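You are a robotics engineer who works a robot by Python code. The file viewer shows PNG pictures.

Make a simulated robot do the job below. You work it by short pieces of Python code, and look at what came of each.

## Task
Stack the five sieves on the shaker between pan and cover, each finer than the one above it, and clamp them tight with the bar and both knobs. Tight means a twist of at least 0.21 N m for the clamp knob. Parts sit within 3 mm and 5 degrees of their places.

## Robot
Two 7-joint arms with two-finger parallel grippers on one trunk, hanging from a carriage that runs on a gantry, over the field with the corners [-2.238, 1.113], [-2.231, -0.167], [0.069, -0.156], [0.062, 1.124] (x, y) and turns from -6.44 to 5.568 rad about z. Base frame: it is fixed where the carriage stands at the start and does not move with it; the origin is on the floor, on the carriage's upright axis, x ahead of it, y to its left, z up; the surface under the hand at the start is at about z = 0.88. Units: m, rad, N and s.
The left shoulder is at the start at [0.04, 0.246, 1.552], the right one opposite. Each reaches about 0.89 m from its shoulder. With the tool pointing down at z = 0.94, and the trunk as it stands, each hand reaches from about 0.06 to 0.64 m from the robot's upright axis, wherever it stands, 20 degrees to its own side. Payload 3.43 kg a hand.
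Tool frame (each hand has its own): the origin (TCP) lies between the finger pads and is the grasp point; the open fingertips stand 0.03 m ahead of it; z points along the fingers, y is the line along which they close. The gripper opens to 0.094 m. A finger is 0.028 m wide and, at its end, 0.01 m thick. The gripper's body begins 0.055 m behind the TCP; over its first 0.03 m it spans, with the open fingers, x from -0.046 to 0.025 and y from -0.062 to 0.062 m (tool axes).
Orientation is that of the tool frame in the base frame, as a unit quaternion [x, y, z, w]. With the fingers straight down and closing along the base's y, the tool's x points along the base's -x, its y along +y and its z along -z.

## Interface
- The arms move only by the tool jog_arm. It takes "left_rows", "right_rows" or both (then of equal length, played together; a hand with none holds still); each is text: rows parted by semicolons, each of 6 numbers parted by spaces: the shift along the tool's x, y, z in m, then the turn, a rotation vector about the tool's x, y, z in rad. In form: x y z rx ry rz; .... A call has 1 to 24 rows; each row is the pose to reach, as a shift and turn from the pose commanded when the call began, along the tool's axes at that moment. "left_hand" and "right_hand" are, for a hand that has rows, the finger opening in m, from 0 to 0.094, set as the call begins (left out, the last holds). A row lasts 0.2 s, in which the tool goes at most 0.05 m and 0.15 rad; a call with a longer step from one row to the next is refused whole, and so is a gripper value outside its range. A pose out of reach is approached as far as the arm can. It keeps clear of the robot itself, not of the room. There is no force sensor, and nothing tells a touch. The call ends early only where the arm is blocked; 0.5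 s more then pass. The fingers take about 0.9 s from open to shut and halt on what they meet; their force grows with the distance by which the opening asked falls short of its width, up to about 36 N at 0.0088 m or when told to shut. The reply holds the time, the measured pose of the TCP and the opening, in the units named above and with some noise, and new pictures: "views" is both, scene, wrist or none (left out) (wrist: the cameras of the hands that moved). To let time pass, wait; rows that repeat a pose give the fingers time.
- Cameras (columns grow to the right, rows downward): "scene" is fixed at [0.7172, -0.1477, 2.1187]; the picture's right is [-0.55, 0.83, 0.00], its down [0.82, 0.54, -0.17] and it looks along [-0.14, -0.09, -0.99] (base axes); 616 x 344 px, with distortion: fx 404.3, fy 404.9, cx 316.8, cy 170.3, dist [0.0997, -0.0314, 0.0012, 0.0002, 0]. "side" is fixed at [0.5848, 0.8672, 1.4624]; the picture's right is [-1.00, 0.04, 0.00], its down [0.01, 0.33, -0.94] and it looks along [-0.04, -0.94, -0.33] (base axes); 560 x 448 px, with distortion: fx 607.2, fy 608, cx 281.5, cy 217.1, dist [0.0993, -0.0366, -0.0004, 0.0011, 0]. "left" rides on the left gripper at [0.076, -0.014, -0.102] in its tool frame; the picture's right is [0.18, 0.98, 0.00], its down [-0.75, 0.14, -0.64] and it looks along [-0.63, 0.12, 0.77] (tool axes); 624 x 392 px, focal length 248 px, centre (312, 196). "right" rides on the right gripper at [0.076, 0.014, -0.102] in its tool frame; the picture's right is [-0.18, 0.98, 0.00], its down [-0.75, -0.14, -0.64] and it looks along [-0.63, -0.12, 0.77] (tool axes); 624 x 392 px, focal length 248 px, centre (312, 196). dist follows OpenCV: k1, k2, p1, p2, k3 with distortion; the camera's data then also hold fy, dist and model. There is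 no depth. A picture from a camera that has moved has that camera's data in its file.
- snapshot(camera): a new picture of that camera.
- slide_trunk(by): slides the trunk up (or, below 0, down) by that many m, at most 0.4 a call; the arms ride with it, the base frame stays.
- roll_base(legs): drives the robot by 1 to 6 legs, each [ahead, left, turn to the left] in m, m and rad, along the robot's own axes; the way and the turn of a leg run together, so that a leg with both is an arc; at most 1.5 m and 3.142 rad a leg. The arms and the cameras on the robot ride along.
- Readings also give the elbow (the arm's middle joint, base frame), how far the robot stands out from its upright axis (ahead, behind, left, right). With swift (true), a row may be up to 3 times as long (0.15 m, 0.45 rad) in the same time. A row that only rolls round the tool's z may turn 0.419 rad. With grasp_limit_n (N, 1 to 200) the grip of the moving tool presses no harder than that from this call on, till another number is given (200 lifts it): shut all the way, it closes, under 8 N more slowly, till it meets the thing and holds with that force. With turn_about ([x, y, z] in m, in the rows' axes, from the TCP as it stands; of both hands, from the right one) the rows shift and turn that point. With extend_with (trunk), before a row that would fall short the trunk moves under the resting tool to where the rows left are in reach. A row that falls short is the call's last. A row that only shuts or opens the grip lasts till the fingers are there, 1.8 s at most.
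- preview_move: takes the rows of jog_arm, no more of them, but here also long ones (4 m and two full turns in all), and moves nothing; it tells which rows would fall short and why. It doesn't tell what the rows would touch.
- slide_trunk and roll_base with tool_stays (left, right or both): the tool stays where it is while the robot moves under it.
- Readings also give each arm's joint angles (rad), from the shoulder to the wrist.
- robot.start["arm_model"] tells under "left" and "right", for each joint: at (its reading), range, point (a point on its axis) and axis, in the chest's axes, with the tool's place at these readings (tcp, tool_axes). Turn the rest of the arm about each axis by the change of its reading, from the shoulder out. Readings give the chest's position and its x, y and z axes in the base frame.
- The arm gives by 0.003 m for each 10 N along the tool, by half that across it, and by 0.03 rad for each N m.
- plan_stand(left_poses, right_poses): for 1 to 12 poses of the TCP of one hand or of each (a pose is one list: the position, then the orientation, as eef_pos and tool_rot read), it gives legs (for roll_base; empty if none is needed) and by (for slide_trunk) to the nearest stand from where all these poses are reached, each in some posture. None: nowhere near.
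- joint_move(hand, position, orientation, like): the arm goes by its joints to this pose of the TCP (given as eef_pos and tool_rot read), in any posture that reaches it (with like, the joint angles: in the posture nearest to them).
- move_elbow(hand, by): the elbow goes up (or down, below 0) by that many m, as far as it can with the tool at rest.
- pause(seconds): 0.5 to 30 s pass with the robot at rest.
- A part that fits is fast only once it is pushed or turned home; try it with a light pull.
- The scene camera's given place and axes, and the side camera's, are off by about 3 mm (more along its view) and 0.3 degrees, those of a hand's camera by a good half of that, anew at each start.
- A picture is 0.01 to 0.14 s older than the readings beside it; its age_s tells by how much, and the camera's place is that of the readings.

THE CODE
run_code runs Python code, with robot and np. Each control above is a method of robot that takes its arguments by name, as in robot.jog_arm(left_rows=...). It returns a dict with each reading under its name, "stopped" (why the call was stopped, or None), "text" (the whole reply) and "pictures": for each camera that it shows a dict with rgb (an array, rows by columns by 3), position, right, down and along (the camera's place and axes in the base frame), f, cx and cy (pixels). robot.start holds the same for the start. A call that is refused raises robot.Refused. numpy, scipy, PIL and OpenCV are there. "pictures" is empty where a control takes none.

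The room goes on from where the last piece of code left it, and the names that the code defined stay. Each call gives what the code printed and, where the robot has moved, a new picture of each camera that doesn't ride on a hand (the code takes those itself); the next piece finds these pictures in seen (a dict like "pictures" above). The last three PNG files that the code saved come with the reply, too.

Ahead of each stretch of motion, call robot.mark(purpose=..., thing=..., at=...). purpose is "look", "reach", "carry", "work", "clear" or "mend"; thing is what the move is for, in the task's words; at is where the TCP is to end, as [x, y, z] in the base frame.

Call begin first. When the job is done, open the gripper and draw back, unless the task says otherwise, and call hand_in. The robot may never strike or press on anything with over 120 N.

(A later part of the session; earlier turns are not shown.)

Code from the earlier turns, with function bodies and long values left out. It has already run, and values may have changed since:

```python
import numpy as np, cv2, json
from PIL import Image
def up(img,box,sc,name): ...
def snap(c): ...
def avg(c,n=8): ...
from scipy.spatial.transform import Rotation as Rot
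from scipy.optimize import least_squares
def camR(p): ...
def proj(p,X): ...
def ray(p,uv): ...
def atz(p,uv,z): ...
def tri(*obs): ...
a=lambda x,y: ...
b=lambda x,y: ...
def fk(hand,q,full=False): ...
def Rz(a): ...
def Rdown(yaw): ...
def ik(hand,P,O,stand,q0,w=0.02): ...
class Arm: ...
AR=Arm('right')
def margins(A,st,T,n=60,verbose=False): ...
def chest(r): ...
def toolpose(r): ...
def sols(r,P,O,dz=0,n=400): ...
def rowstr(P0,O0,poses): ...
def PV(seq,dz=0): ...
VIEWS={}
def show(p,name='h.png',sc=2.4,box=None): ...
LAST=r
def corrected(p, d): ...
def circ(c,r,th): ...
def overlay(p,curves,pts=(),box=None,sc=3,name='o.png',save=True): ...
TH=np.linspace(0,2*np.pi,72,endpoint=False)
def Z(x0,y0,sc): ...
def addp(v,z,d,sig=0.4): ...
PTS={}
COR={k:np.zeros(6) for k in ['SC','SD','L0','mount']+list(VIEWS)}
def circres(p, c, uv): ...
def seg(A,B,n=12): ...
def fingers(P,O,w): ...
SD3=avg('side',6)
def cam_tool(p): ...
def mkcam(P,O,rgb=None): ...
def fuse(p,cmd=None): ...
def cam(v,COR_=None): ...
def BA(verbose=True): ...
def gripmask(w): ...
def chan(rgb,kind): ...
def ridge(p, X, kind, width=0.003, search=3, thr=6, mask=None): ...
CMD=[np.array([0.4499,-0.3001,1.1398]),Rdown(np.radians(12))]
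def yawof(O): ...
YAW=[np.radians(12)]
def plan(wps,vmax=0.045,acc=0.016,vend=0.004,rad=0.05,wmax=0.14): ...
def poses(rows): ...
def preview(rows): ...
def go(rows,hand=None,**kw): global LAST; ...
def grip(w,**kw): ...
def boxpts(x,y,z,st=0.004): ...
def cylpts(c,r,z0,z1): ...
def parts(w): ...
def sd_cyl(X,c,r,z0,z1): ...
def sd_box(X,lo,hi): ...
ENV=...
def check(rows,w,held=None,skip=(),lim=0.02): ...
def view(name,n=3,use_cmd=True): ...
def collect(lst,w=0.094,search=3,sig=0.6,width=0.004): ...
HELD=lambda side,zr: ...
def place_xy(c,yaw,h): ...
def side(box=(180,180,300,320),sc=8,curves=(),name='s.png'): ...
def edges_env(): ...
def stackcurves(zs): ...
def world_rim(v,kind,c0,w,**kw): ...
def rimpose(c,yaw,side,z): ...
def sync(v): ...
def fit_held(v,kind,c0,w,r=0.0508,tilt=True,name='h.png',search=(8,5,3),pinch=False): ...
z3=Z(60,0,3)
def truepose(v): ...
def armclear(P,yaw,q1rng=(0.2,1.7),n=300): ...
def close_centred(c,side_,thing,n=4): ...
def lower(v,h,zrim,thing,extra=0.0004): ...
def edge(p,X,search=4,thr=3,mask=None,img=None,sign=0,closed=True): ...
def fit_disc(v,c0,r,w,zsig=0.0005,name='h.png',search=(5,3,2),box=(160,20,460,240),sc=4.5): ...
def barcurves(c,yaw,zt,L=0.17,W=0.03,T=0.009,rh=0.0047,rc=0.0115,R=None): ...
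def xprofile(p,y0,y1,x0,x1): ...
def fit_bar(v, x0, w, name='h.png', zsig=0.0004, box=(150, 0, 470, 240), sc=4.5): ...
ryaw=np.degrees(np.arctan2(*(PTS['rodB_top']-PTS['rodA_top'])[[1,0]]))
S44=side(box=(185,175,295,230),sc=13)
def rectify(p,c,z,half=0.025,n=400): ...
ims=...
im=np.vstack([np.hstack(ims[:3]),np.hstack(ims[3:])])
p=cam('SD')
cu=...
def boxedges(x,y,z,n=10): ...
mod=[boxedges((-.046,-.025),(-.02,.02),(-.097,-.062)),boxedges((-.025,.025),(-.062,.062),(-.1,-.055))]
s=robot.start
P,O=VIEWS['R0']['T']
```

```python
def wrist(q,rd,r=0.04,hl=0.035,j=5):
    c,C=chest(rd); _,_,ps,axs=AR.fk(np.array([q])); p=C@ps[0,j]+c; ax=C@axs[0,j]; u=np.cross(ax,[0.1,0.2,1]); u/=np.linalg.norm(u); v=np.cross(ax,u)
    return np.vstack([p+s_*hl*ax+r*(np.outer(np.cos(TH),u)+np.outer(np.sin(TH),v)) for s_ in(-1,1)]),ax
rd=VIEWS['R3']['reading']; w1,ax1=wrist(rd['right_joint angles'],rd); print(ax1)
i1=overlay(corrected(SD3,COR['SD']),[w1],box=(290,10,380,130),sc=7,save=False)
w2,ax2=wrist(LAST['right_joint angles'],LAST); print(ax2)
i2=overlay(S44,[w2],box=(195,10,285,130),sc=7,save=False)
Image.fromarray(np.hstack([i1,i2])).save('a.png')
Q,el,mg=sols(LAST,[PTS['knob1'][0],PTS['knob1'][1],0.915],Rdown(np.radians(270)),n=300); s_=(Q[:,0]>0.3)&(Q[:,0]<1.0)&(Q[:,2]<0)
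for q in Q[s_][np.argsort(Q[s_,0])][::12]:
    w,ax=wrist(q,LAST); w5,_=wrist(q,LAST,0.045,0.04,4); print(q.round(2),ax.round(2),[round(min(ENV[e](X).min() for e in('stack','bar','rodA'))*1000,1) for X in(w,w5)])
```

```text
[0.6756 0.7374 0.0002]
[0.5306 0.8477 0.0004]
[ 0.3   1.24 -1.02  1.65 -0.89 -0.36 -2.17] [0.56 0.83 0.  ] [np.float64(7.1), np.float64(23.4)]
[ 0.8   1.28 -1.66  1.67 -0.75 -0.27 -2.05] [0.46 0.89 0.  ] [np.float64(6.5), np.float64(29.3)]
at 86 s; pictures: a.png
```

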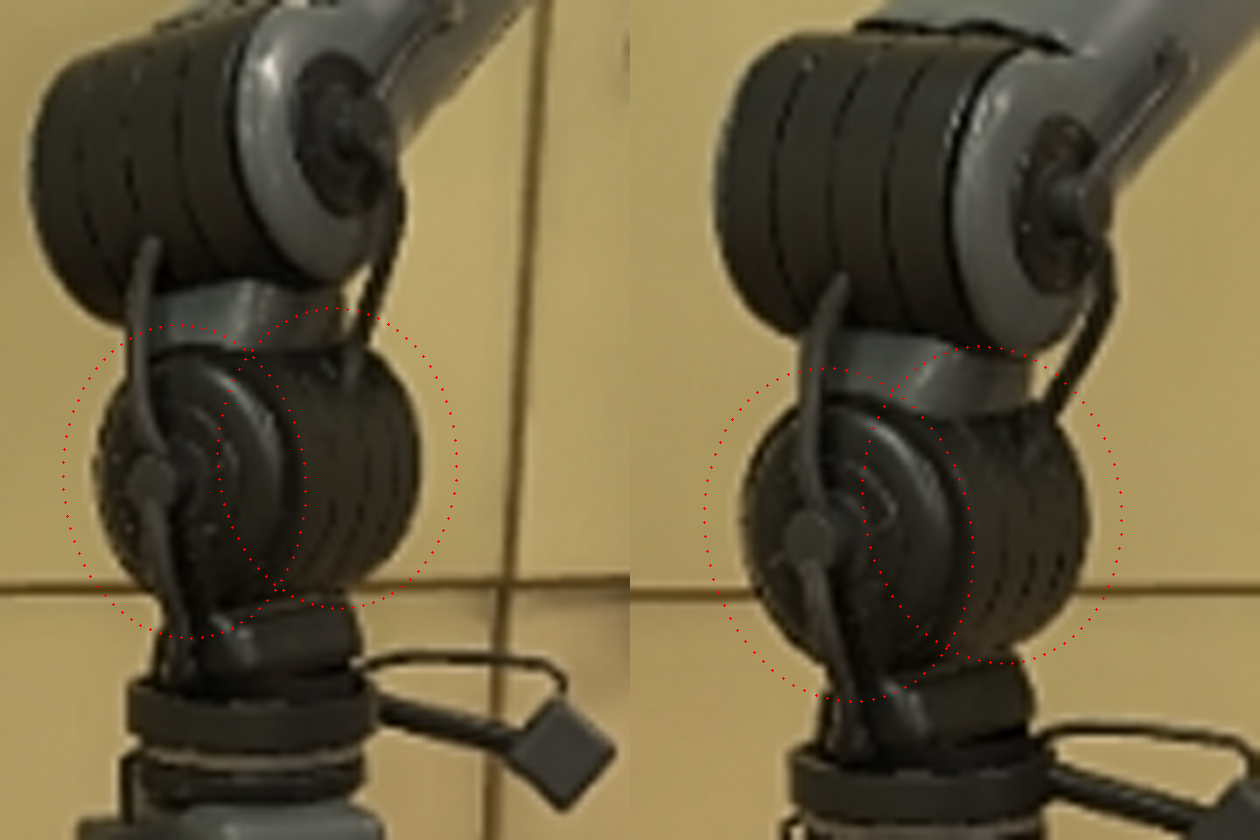

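```python
def parts(w):
    f=[]
    for s_ in(1,-1):
        f.append(boxpts((-.014,.014),sorted((s_*w/2,s_*(w/2+.01))),(0.01,0.03))); f.append(boxpts((-.016,.016),sorted((s_*w/2,s_*(w/2+.017))),(-.055,0.01)))
    return dict(fingers=np.vstack(f),body=np.vstack([boxpts((-.026,.026),(-.05,.05),(-.103,-.055)),boxpts((-.047,-.025),(-.018,.018),(-.1,-.06)),cylpts((0,0),0.036,-0.15,-0.1),cylpts((0,0),0.046,-0.225,-0.155)]),camera=np.vstack([boxpts((.068,.105),(-.003,.034),(-.135,-.093)),boxpts((.03,.07),(0,.018),(-.13,-.112))]))
k1=PTS['knob1']
g=(k1[0]+0.001,k1[1]+0.001,0.9165,270)
rows=plan([(CMD[0][0],CMD[0][1],1.185,YAW[0]*57.3,0.02),(0.585,-0.125,1.165,170,0.04),(g[0]-0.003,g[1]+0.012,1.07,268,0.04),(g[0],g[1]+0.001,0.96,270,0.03),g],wmax=0.36,acc=0.018); check(rows,0.048,lim=0.025); print(preview(rows)); print(np.c_[rows[:,:3],np.degrees(rows[:,3])])
```

```text
20 rows; ['fingers-shaker 21.9mm @20.0', 'fingers-table 8.5mm @20.0', 'fingers-knob1 6.0mm @19.0', 'fingers-stack 1.7mm @0.0', 'fingers-coverknob 12.8mm @0.0', 'fingers-bar 4.4mm @0.3', 'body-stack 9.8mm @20.0']
right hand would fall short: row 11, 12, 13, 14, 15, 16, 17, 18, 19, 20 (row 11: joint 7 at its end (1 is at the shoulder); short by 0.006 m and 2.985 rad; another posture of the arm reaches the last pose; with extend_with the robot looks for a place from which the rows are in reach)
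[[  0.6193  -0.2286   1.1476   0.0168]
 [  0.6188  -0.2273   1.174    2.2475]
 [  0.616   -0.2186   1.1816  16.3848]
 [  0.6119  -0.2064   1.1807  36.5355]
 [  0.6078  -0.1939   1.1783  57.0384]
 [  0.6036  -0.1814   1.1759  77.5412]
 [  0.5995  -0.1689   1.1735  98.044 ]
 [  0.5954  -0.1565   1.1708 118.5469]
 [  0.5916  -0.1451   1.1663 139.0497]
 [  0.5881  -0.1351   1.1592 159.5525]
 [  0.5852  -0.1268   1.149  180.0554]
 [  0.5828  -0.1208   1.1346 200.5582]
 [  0.5811  -0.1172   1.1155 221.061 ]
 [  0.5796  -0.1143   1.0942 241.5639]
 [  0.5784  -0.1125   1.0619 261.768 ]
 [  0.5789  -0.1154   1.0173 268.958 ]
 [  0.58    -0.1194   0.9764 269.6744]
 [  0.5805  -0.1213   0.9458 269.9621]
 [  0.5805  -0.1219   0.9258 270.    ]
 [  0.5805  -0.1221   0.9165 270.    ]]
at 86 s; pictures: scene, side
```

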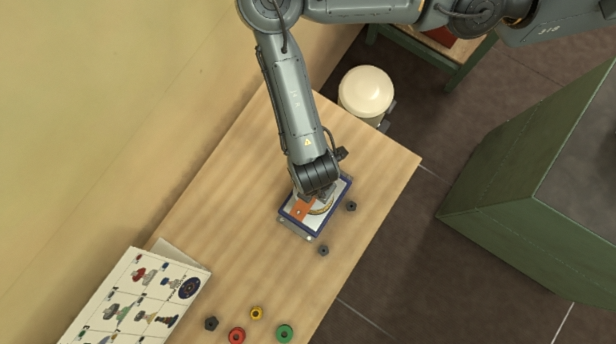

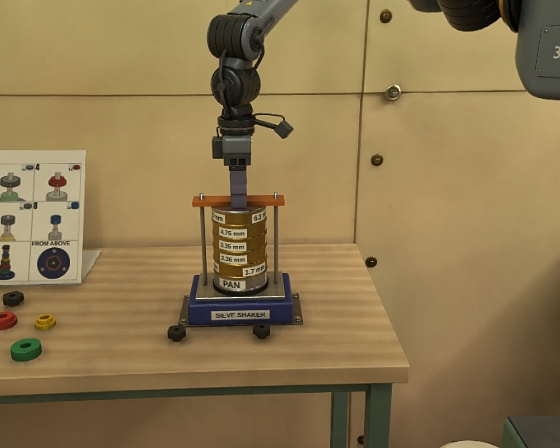

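```python
def rowstr(P0,O0,poses):
    out=[];prev=np.zeros(3)
    for P,O in poses:
        rv=Rot.from_matrix(O0.T@O).as_rotvec(); n=np.linalg.norm(rv)
        ax=rv/n if n>1e-9 else np.array([0,0,1.]); rv=min((rv+2*np.pi*k*ax for k in(-1,0,1)),key=lambda c:np.linalg.norm(c-prev)); prev=rv
        out.append(' '.join('%.5f'%v for v in np.r_[O0.T@(np.array(P)-P0),rv]))
    return ';'.join(out)
print(preview(rows)); print(rowstr(*CMD,poses(rows)).replace(';','\n'))
```

```text
every row is in reach
0.00000 0.00000 -0.01189 0.00000 0.00000 -0.00000
0.00045 0.00136 -0.03831 0.00000 0.00000 -0.03893
0.00330 0.00998 -0.04592 0.00000 0.00000 -0.28568
0.00735 0.02227 -0.04501 0.00000 0.00000 -0.63737
0.01148 0.03477 -0.04259 0.00000 0.00000 -0.99521
0.01561 0.04727 -0.04018 0.00000 0.00000 -1.35306
0.01974 0.05977 -0.03777 -0.00000 -0.00000 -1.71090
0.02383 0.07214 -0.03512 -0.00000 -0.00000 -2.06874
0.02766 0.08352 -0.03062 -0.00000 -0.00000 -2.42658
0.03110 0.09352 -0.02355 -0.00000 -0.00000 -2.78442
0.03408 0.10180 -0.01329 0.00000 0.00000 -3.14227
0.03645 0.10787 0.00108 0.00000 0.00000 -3.50011
0.03813 0.11139 0.02020 0.00000 0.00000 -3.85795
0.03965 0.11435 0.04155 0.00000 0.00000 -4.21579
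0.04083 0.11610 0.07378 0.00000 0.00000 -4.56842
0.04028 0.11326 0.11839 0.00000 0.00000 -4.69391
0.03921 0.10928 0.15933 0.00000 0.00000 -4.70641
0.03878 0.10736 0.18991 0.00000 0.00000 -4.71144
0.03872 0.10674 0.20988 0.00000 0.00000 -4.71210
0.03872 0.10652 0.21920 0.00000 0.00000 -4.71210
at 86 s; pictures: scene, side
```

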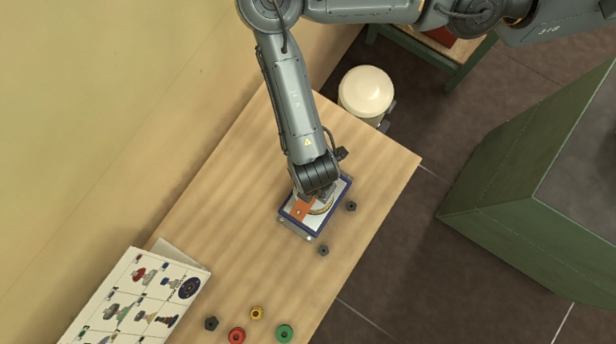

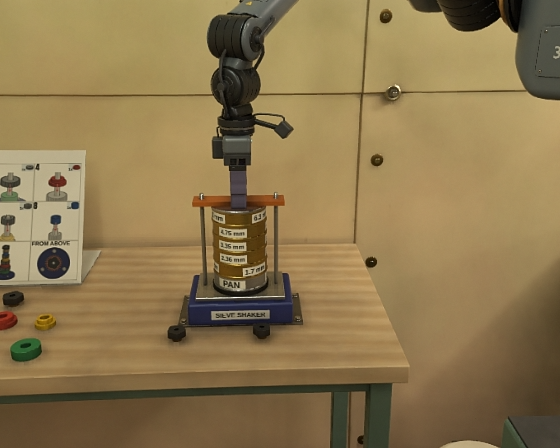

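```python
rows=plan([(CMD[0][0],CMD[0][1],1.187,YAW[0]*57.3,0.02),(0.585,-0.118,1.172,190,0.04),(g[0]-0.003,g[1]+0.016,1.09,269,0.04),(g[0],g[1]+0.002,0.962,270)],wmax=0.34,acc=0.018); check(rows,0.048,lim=0.025); pv=preview(rows); print(pv)
assert pv.startswith('every')
robot.mark(purpose="reach",thing="clamp knob",at=[float(x) for x in g[:3]])
go(rows,hand=0.048,swift=True)
view('R45',use_cmd=False); P,O=VIEWS['R45']['T']; print(P)
def star(c,th0,n=60):
    th=np.linspace(0,2*np.pi,n,endpoint=False); r=0.01565+0.00115*np.cos(5*(th-th0)); return np.c_[c[0]+r*np.cos(th),c[1]+r*np.sin(th),np.full(n,c[2])]
_=overlay(cam('R45'),[star(k1,0),circ(k1,0.0041,TH[::3])]+edges_env(),box=(60,0,560,260),sc=3,name='h.png')
```

```text
21 rows; ['fingers-stack 1.7mm @0.0', 'fingers-coverknob 12.8mm @0.0', 'fingers-bar 4.4mm @0.6', 'body-stack 11.7mm @21.0']
every row is in reach
t 90.7 n 21 pos [ 0.5788 -0.1194  0.9599] err mm [-1.7  0.7 -2.1] mrad [0.  0.  2.8] w 0.0477 q [0.274, 1.312, -0.92, 1.759, -0.984, -0.36, -2.103] stopped None
[ 0.5795 -0.1198  0.9603]
at 91 s; pictures: scene, side, h.png
```

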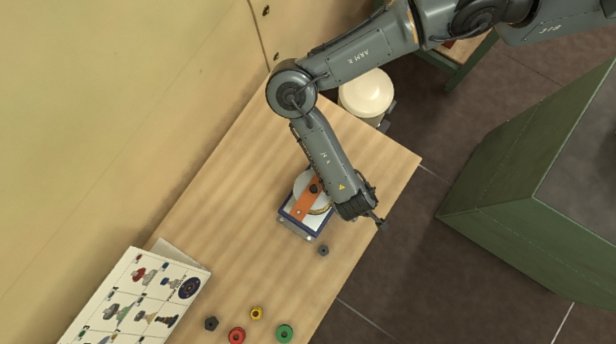

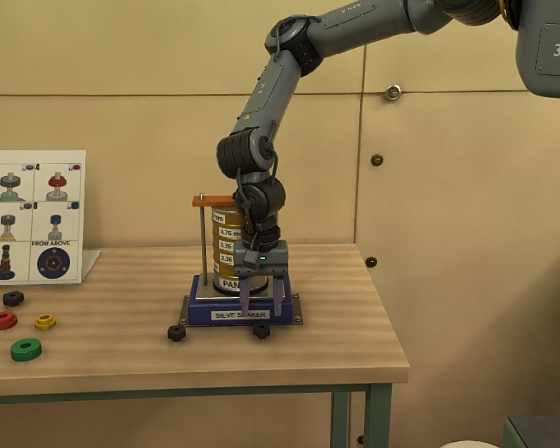

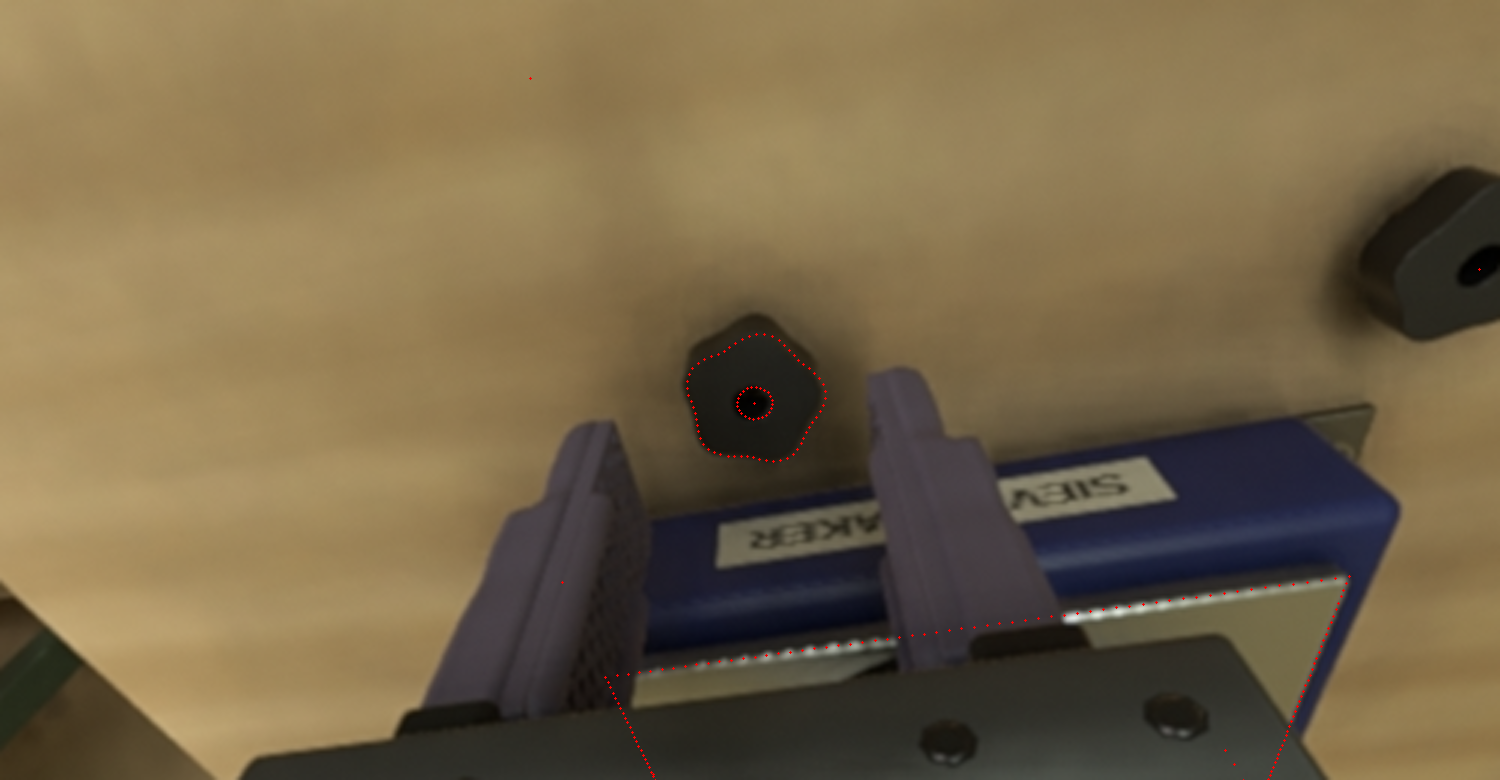

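```python
addp('R45',z3,dict(knob1=(753,403),knob2=(1480,266,0.7)),0.5)
sync('R45')
t=(k1[0]+0.001,k1[1]+0.0005,0.9155,270)
rows=plan([(t[0],t[1],0.94,270,0.01),t]); check(rows,0.048,lim=0.025)
robot.mark(purpose="reach",thing="clamp knob",at=[float(x) for x in t[:3]])
go(rows)
grip(0.0,grasp_limit_n=25)
view('R46',use_cmd=False); P,O=VIEWS['R46']['T']; print(P)
def fit_knob(v,c0,th0,w,name='h.png',zsig=0.0003):
    # hole and outline of the knob's top face, in the tool frame
    p=dict(cam('tool')); p['rgb']=VIEWS[v]['rgb']; x=np.r_[c0,0.0041]; img=np.log(chan(p['rgb'],'lum')+6)*40; th=np.linspace(0,2*np.pi,36,endpoint=False)
    for se in(4,2.5,1.5):
        uv=edge(p,circ(x,x[3],th),se,thr=1,img=img)
        def f(x):
            e=circres(p,x,uv)/0.4; return np.r_[np.sign(e)*np.sqrt(np.log1p(e*e/2)*2),(x[2]-c0[2])/zsig,(x[3]-0.0041)/0.0005]
        x=least_squares(f,x,x_scale=1e-3).x
    print('knob hole in tool',x,len(uv)); q=dict(p); q['rgb']=(255*(p['rgb']/255.)**0.6).astype(np.uint8)
    overlay(q,[circ(x,x[3],th),star(x,th0)],uv,box=(250,105,375,215),sc=9,name=name); return x
hk=fit_knob('R46',[0.0,-0.001,P[2]-0.898],np.pi/2,LAST['right_gripper_width'])
```

```text
4 rows; ['fingers-shaker 21.4mm @3.1', 'fingers-table 7.5mm @4.0', 'fingers-knob1 6.0mm @3.1', 'body-stack 9.4mm @3.1']
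t 91.7 n 4 pos [ 0.5821 -0.1233  0.9158] err mm [ 1.6 -0.7  0.3] mrad [0.  0.  2.8] w 0.0477 q [0.297, 1.239, -1.009, 1.637, -0.894, -0.36, -2.182] stopped None
t 93.8 n 1 pos [ 0.5822 -0.1235  0.9158] err mm [ 1.7 -0.9  0.3] mrad [0.  0.  2.8] w 0.0322 q [0.295, 1.239, -1.009, 1.637, -0.894, -0.36, -2.182] stopped None
[ 0.5816 -0.1236  0.9159]
knob hole in tool [ 0.0001 -0.0003  0.0179  0.0041] 35
at 94 s; pictures: scene, side, h.png
```

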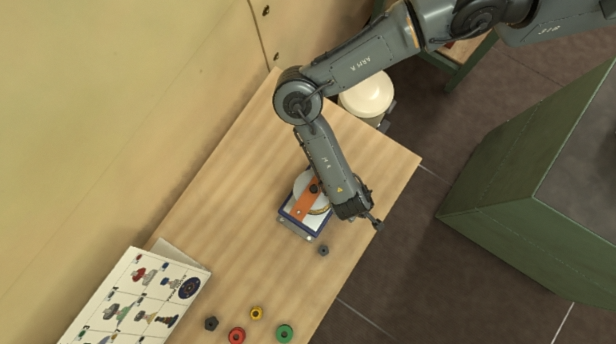

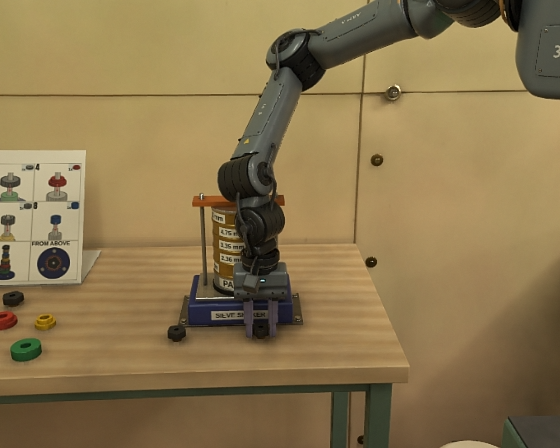

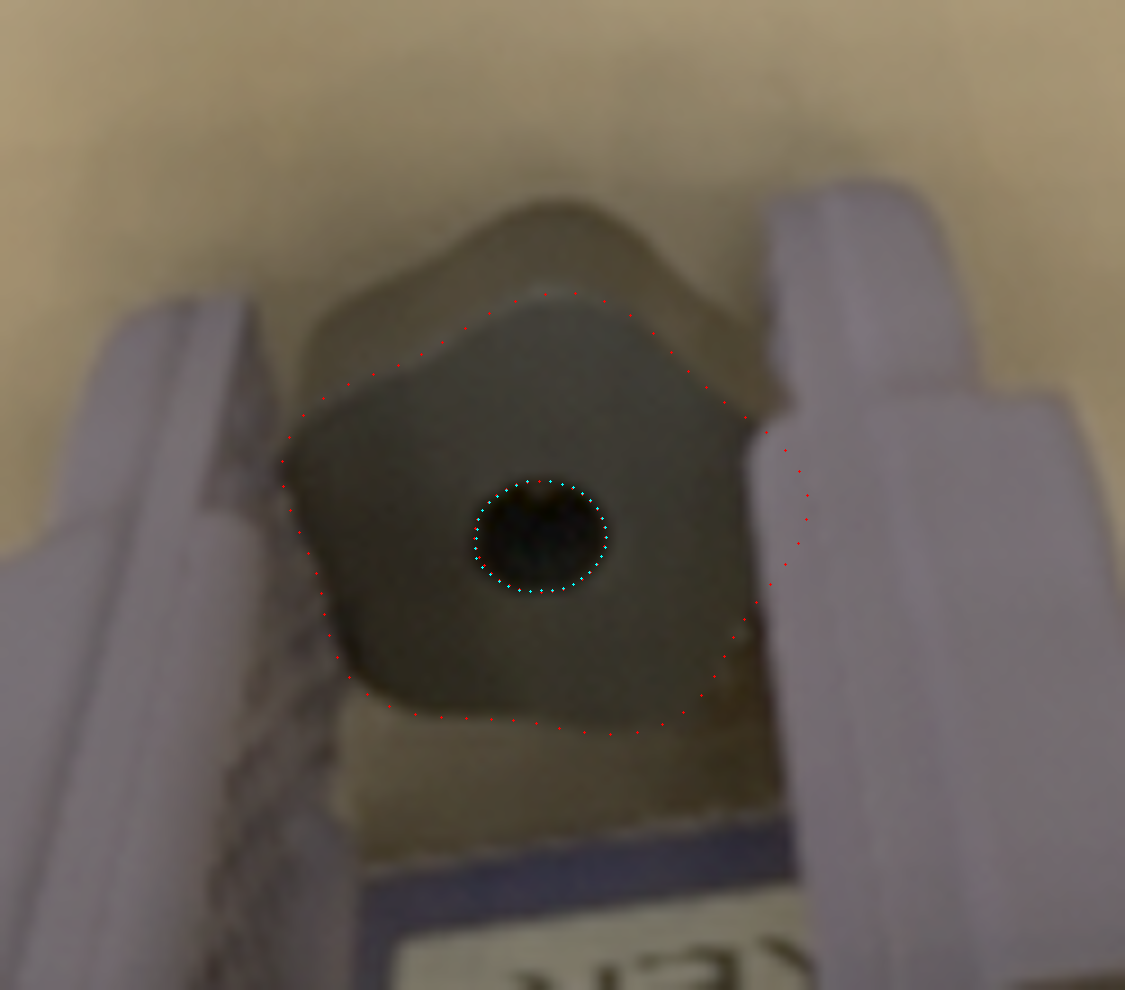

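```python
sync('R46'); rA=PTS['rodA_top']; rB=PTS['rodB_top']
HK=np.vstack([cylpts((0,0),0.017,0.018,0.03),cylpts((0,0),0.009,0.03,0.038)])
yw=318; xy=place_xy(rA,yw,hk)
rows=plan([(CMD[0][0]-0.002,CMD[0][1]+0.008,1.0,271,0.03),(0.572,-0.12,1.17,285,0.06),(xy[0],xy[1],1.187,yw,0.018),(xy[0],xy[1],1.168,yw)],vmax=0.042,acc=0.014); check(rows,0.033,HK,skip=('knob1',),lim=0.03); pv=preview(rows); print(pv)
assert pv.startswith('every')
robot.mark(purpose="carry",thing="clamp knob",at=[float(xy[0]),float(xy[1]),1.158])
go(rows); del ENV['knob1']
view('R47',use_cmd=False); P,O=VIEWS['R47']['T']; print(P)
hk=fit_knob('R47',hk[:3],np.pi/2,0.032,name='a.png'); print('knob off rod',(P+O@hk[:3]-rA)*1000)
BARC=[np.array(X) for X in barcurves((rA+rB)/2,np.radians(ryaw),1.113,L=0.172,W=0.038)]
_=overlay(cam('R47'),edges_env()+BARC,box=(60,0,560,260),sc=3,name='h.png')
S=side(box=(235,165,305,220),sc=16,curves=[seg(rA,rA+[0,0,0.03],16)])
```

```text
14 rows; ['fingers-rodA 17.9mm @14.0', 'fingers-shaker 20.4mm @0.0', 'fingers-table 7.9mm @0.0', 'fingers-bar 25.0mm @14.0', 'body-stack 8.1mm @0.0', 'held-rodA 6.9mm @14.0', 'held-shaker 19.4mm @0.0', 'held-table -0.1mm @0.0', 'held-stack 27.1mm @14.0', 'held-bar 17.0mm @14.0']
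every row is in reach
t 97.1 n 14 pos [ 0.5486 -0.2282  1.1685] err mm [-1.1  0.1  0.5] mrad [ 3.7 -1.4 -1.6] w 0.0322 q [0.511, 2.086, -1.093, 2.3, -0.897, 0.019, -2.822] stopped None
[ 0.5486 -0.2289  1.169 ]
knob hole in tool [-0.0001 -0.0003  0.0179  0.0041] 36
knob off rod [-0.9423 -0.666  27.1463]
at 97 s; pictures: scene, side, a.png, h.png, s.png
```

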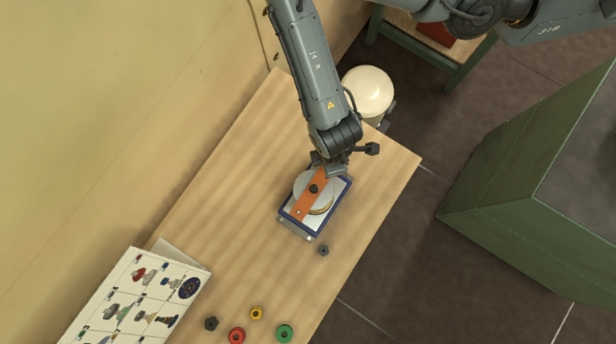

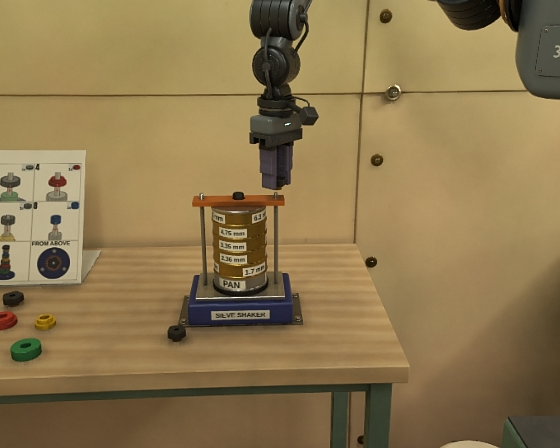

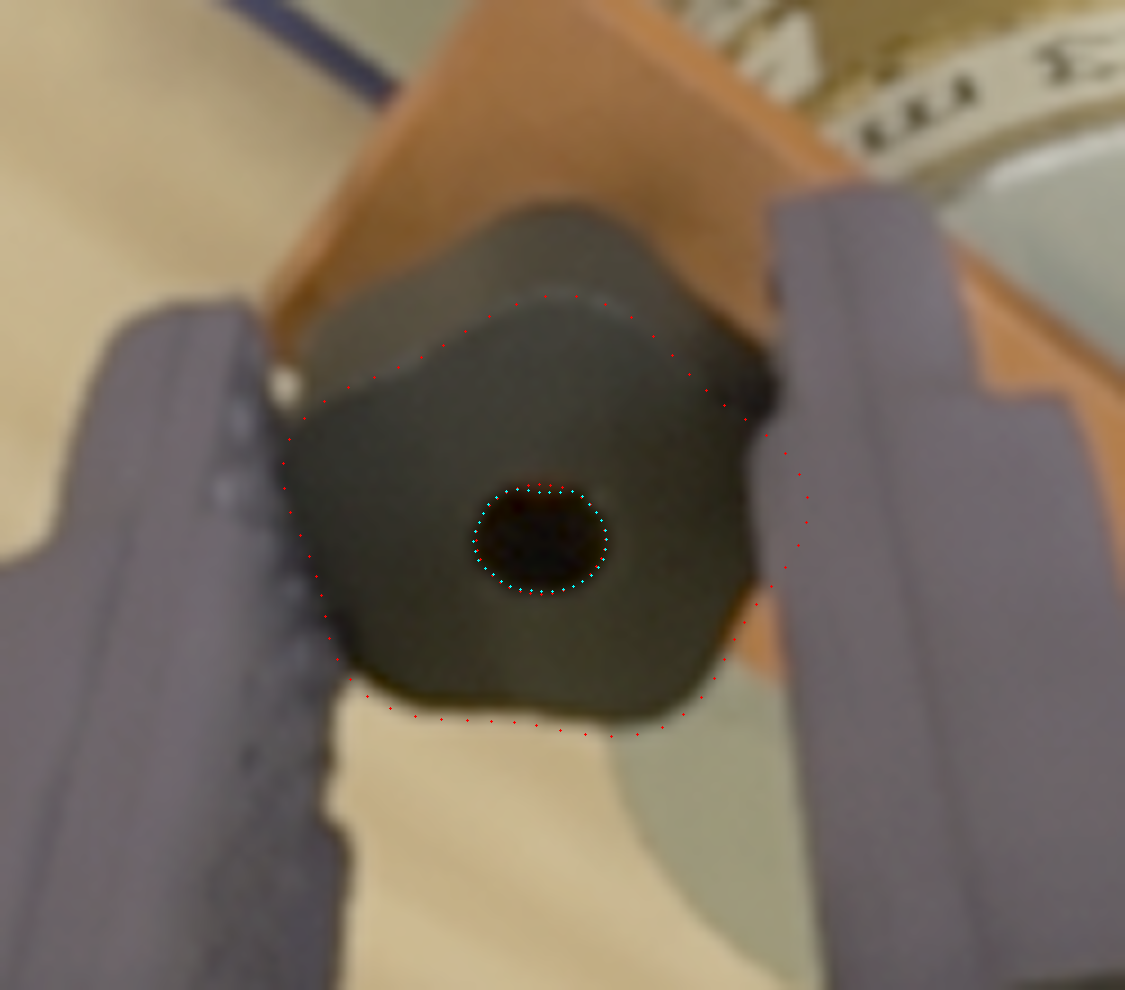

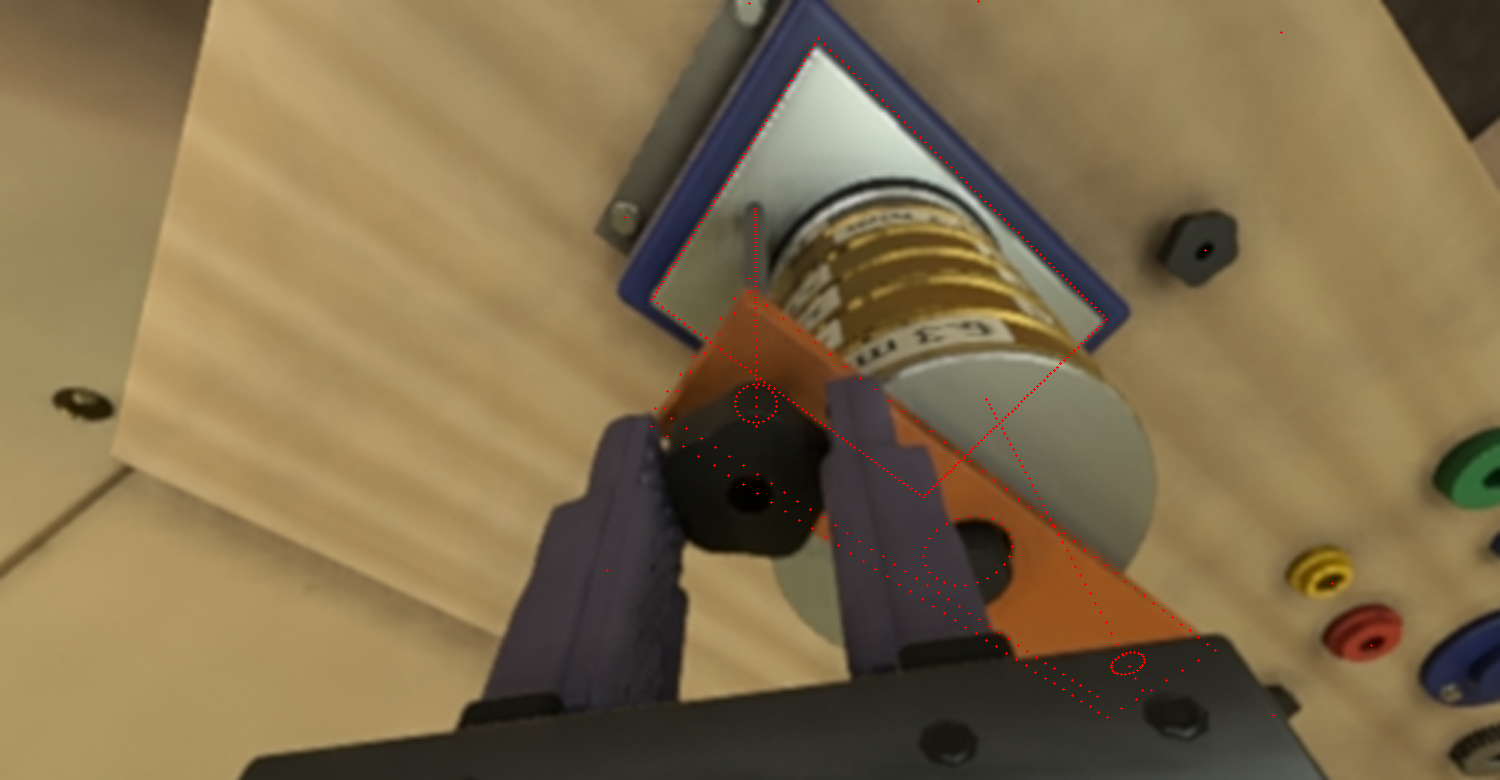

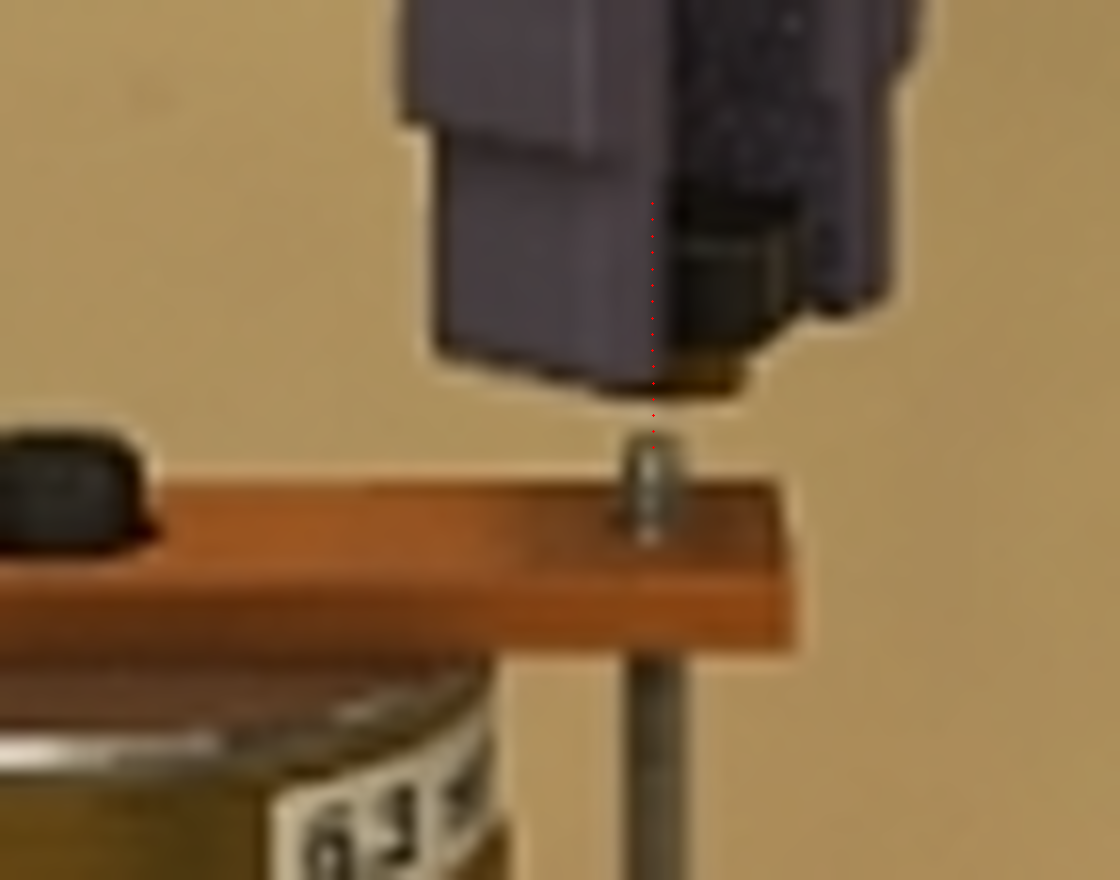

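```python
addp('R47',z3,dict(knob2=(1205,251),boltA1=(624,217,.8),ye=(1330,583,.7),red=(1372,646,.7),plate_c2=(1105,320,.8),plate_c3=(653,297,.8),plate_c1=(817,46,.8),rodA_bot=(756,208,.8)),0.5)
BA(verbose=False); print((COR['R47']*1000).round(1),(COR['mount']*1000).round(1)); rA=PTS['rodA_top']; rB=PTS['rodB_top']; print(rA,rB)
hk=fit_knob('R47',hk[:3],np.pi/2,0.032,name='a.png'); P,O=truepose('R47'); e=P+O@(hk[:3]+[0,0,0.02])-rA; print(e*1000)
d=-e[:2]*1.2
rows=np.array([[CMD[0][0]+d[0],CMD[0][1]+d[1],CMD[0][2]+dz,YAW[0]] for dz in(-0.0015,-0.0045,-0.0075,-0.010,-0.012)])
robot.mark(purpose="carry",thing="clamp knob",at=[float(x) for x in rows[-1,:3]])
go(rows)
view('R48',use_cmd=False); P,O=VIEWS['R48']['T']; print(P)
hk2=fit_knob('R48',hk[:3],np.pi/2,0.032,name='a.png'); print('knob bottom off rod top',(P+O@(hk2[:3]+[0,0,0.02])-rA)*1000)
S=side(box=(235,165,305,220),sc=16,curves=[seg(rA,rA+[0,0,0.03],16)])
```

```text
[-0.1  0.1  0.   0.2  0.1  0.2] [ 1.3  0.7  1.4 -1.8 -1.1  0.8]
[ 0.5495 -0.2284  1.124 ] [ 0.6894 -0.228   1.1239]
knob hole in tool [-0.0001 -0.0002  0.0179  0.0041] 36
[-0.9336 -0.5813  7.1977]
t 98.4 n 5 pos [ 0.5492 -0.2299  1.1576] err mm [-1.7 -2.3  1.6] mrad [-0.7 -1.9 -1.6] w 0.0322 q [0.496, 2.054, -1.108, 2.279, -0.883, -0.005, -2.831] stopped None
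[ 0.5494 -0.2295  1.1575]
knob hole in tool [ 0.     -0.0002  0.0179  0.0041] 36
knob bottom off rod top [-0.1918 -1.301  -4.3722]
at 98 s; pictures: scene, side, a.png, s.png
```

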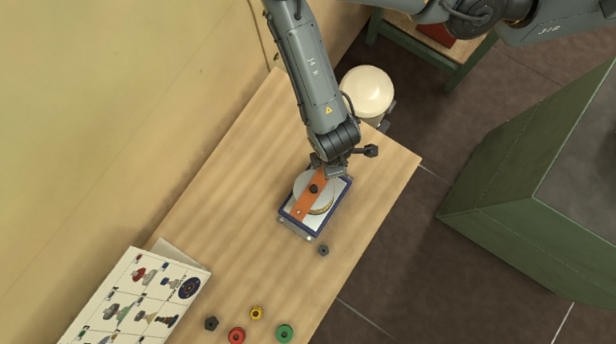

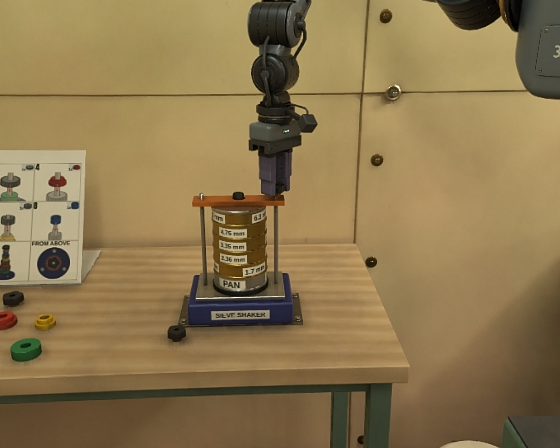

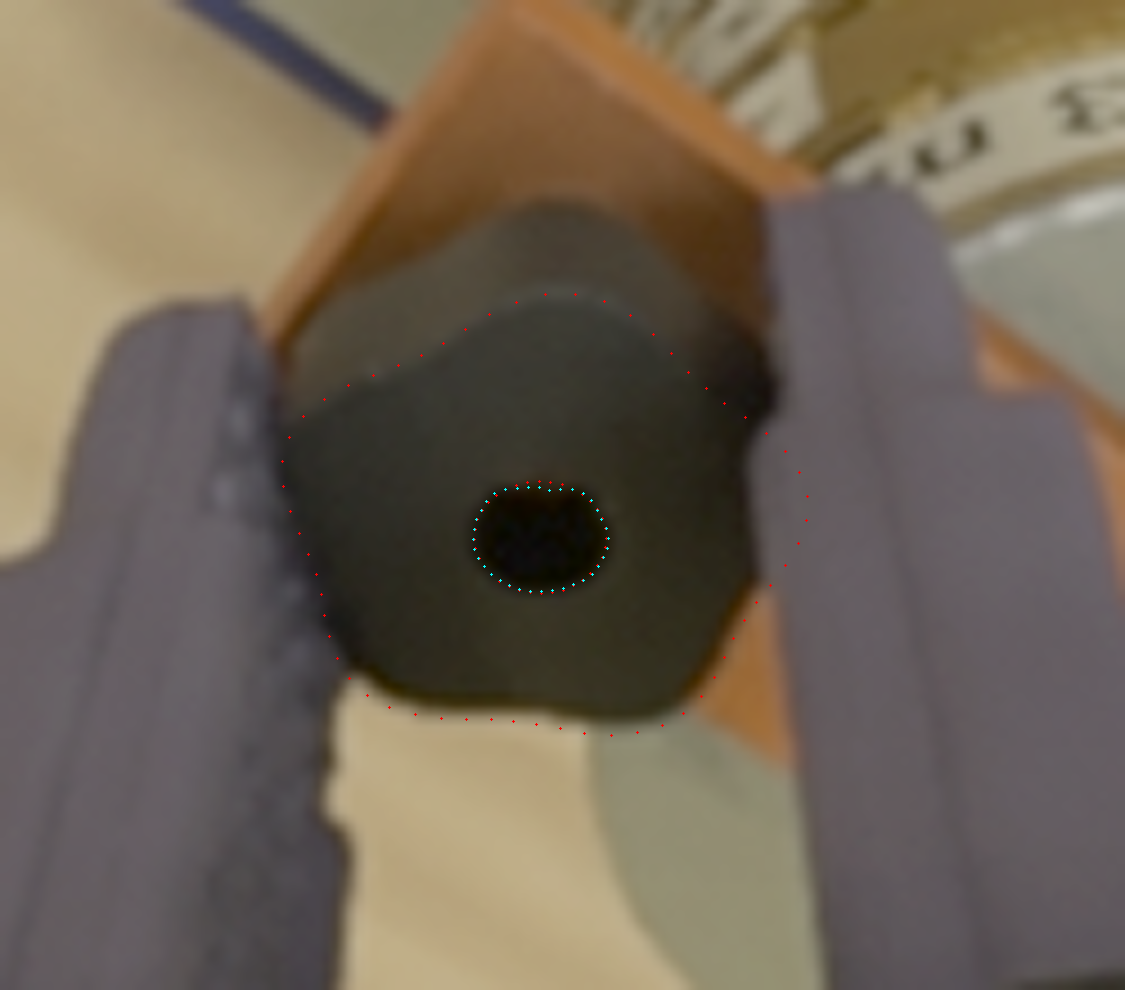

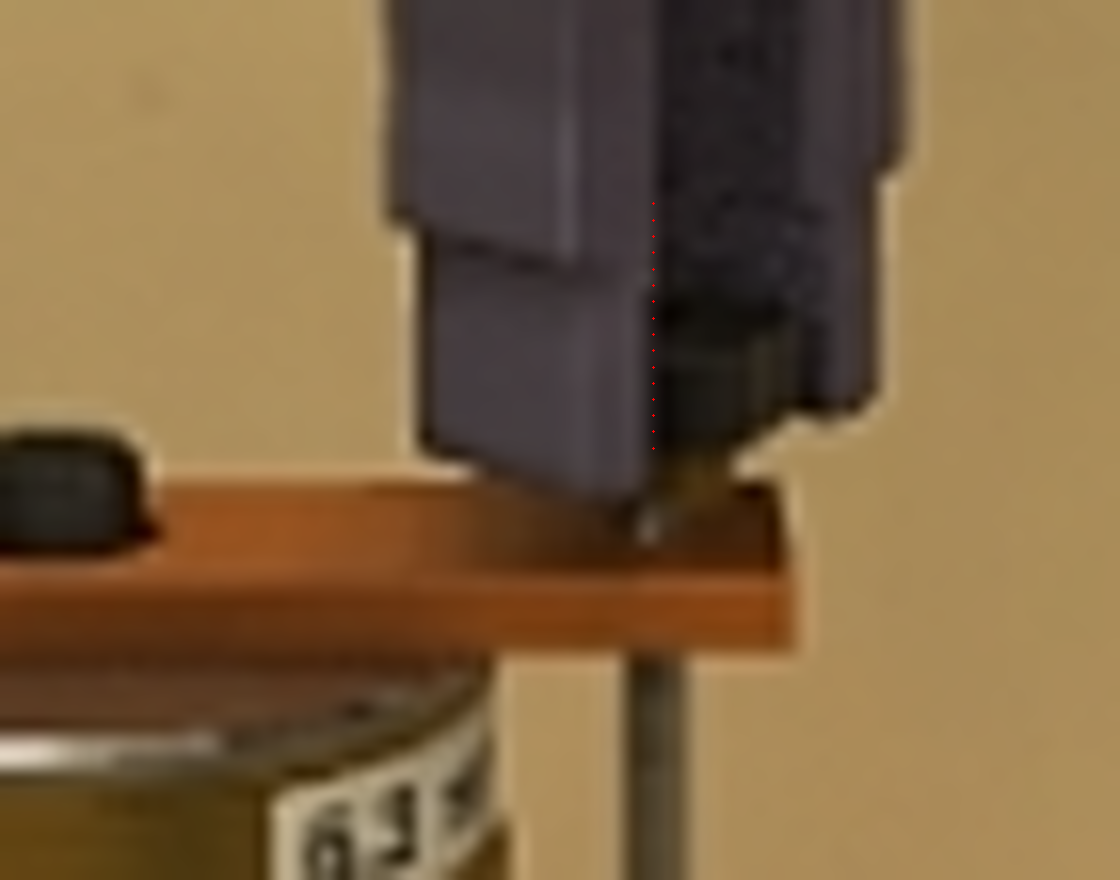

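```python
import inspect
p=side((185,160,305,230),sc=9,name='s0.png'); S0=p
from PIL import Image
r=robot.snapshot(camera='right'); Image.fromarray(r['pictures']['right']['rgb']).resize((1248,784),Image.LANCZOS).save('w0.png')
r=robot.snapshot(camera='side'); Image.fromarray(r['pictures']['side']['rgb']).resize((1120,896),Image.LANCZOS).save('sd0.png')
```

```text
at 98 s; pictures: s0.png, w0.png, sd0.png
```

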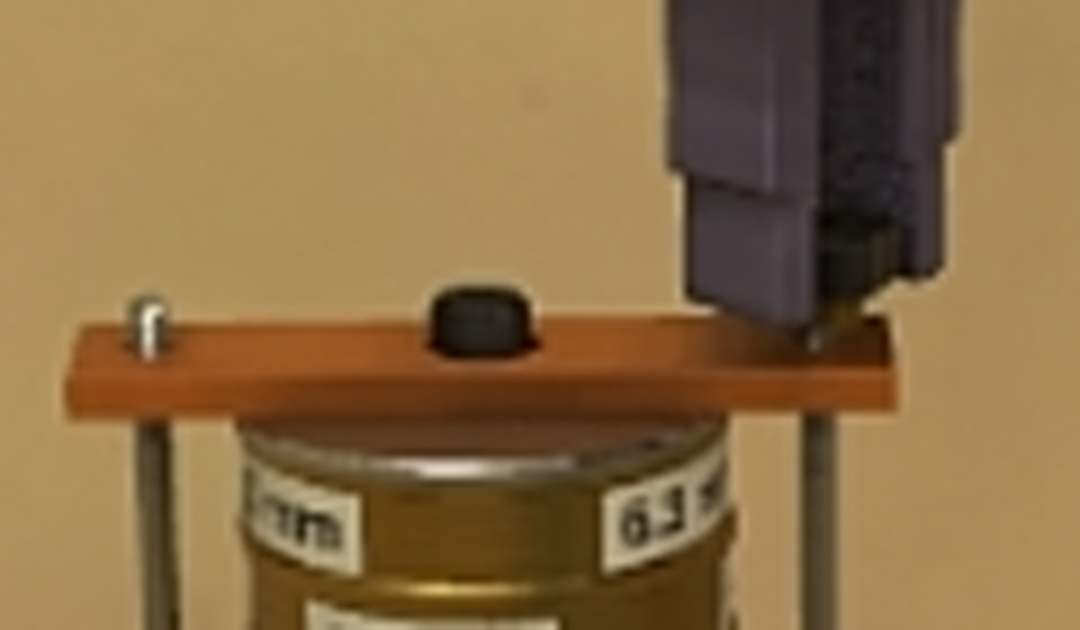

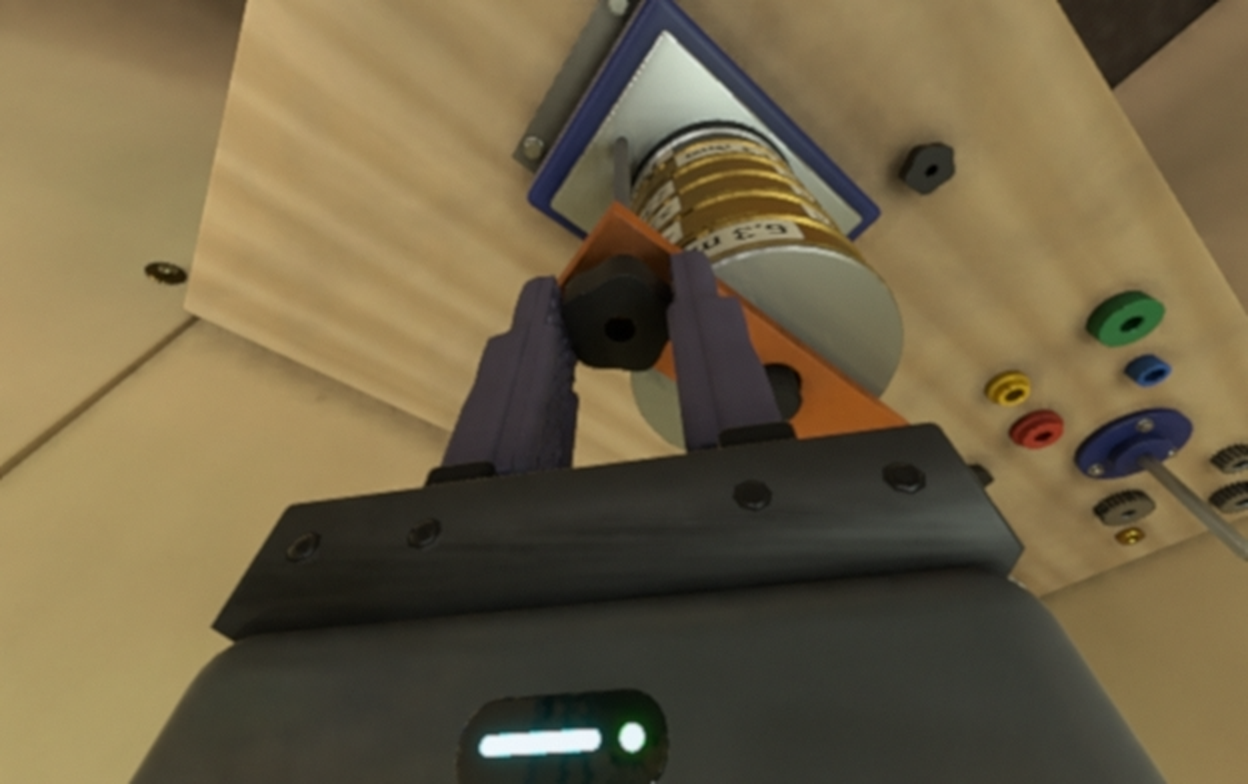

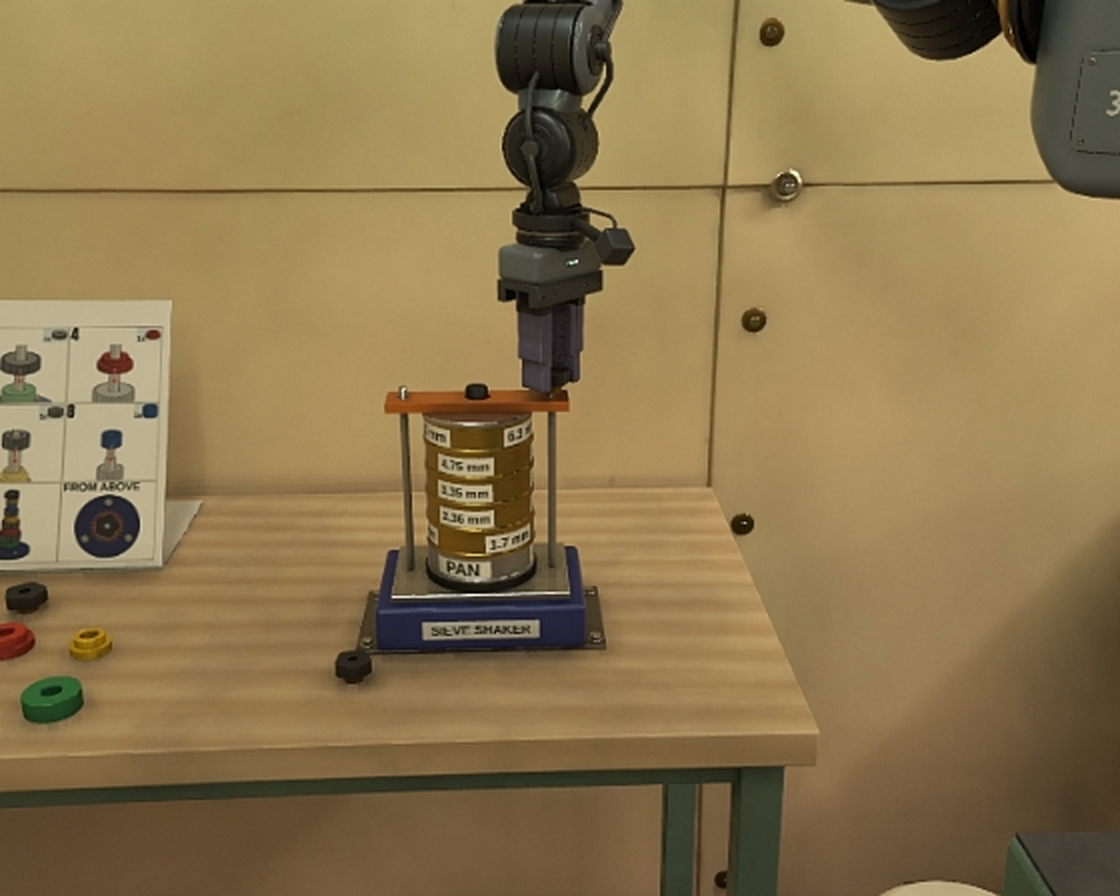

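```python
robot.mark(purpose='work',thing='clamp knob',at=[0.5495,-0.2284,1.153])
c=CMD[0].copy(); y0=YAW[0]
rows=np.array([[c[0],c[1]+0.0005,c[2]-0.0012,y0],[c[0],c[1]+0.0008,c[2]-0.002,y0-0.05]]+[[c[0],c[1]+0.0008,c[2]-0.002-0.0001*i,y0-0.05-a] for i,a in enumerate(np.cumsum([0.14,0.25,0.3,0.3,0.3,0.18,0.05]))])
r=go(rows,swift=True)
v=view('R49',use_cmd=False); print(v['T'][0], np.degrees(YAW[0]))
p=side((185,160,305,230),sc=9,name='s0.png')
Image.fromarray(v['rgb'].astype(np.uint8)).resize((1248,784),Image.LANCZOS).save('w0.png')
```

```text
t 100.5 n 9 pos [ 0.549  -0.2284  1.1555] err mm [-1.9 -1.6  2.1] mrad [-6.1  3.9  6.4] w 0.0322 q [0.623, 2.018, -1.178, 2.272, -0.967, -0.023, -1.279] stopped None
[ 0.5487 -0.2288  1.156 ] 228.04562616446077
at 100 s; pictures: scene, side, s0.png, w0.png
```

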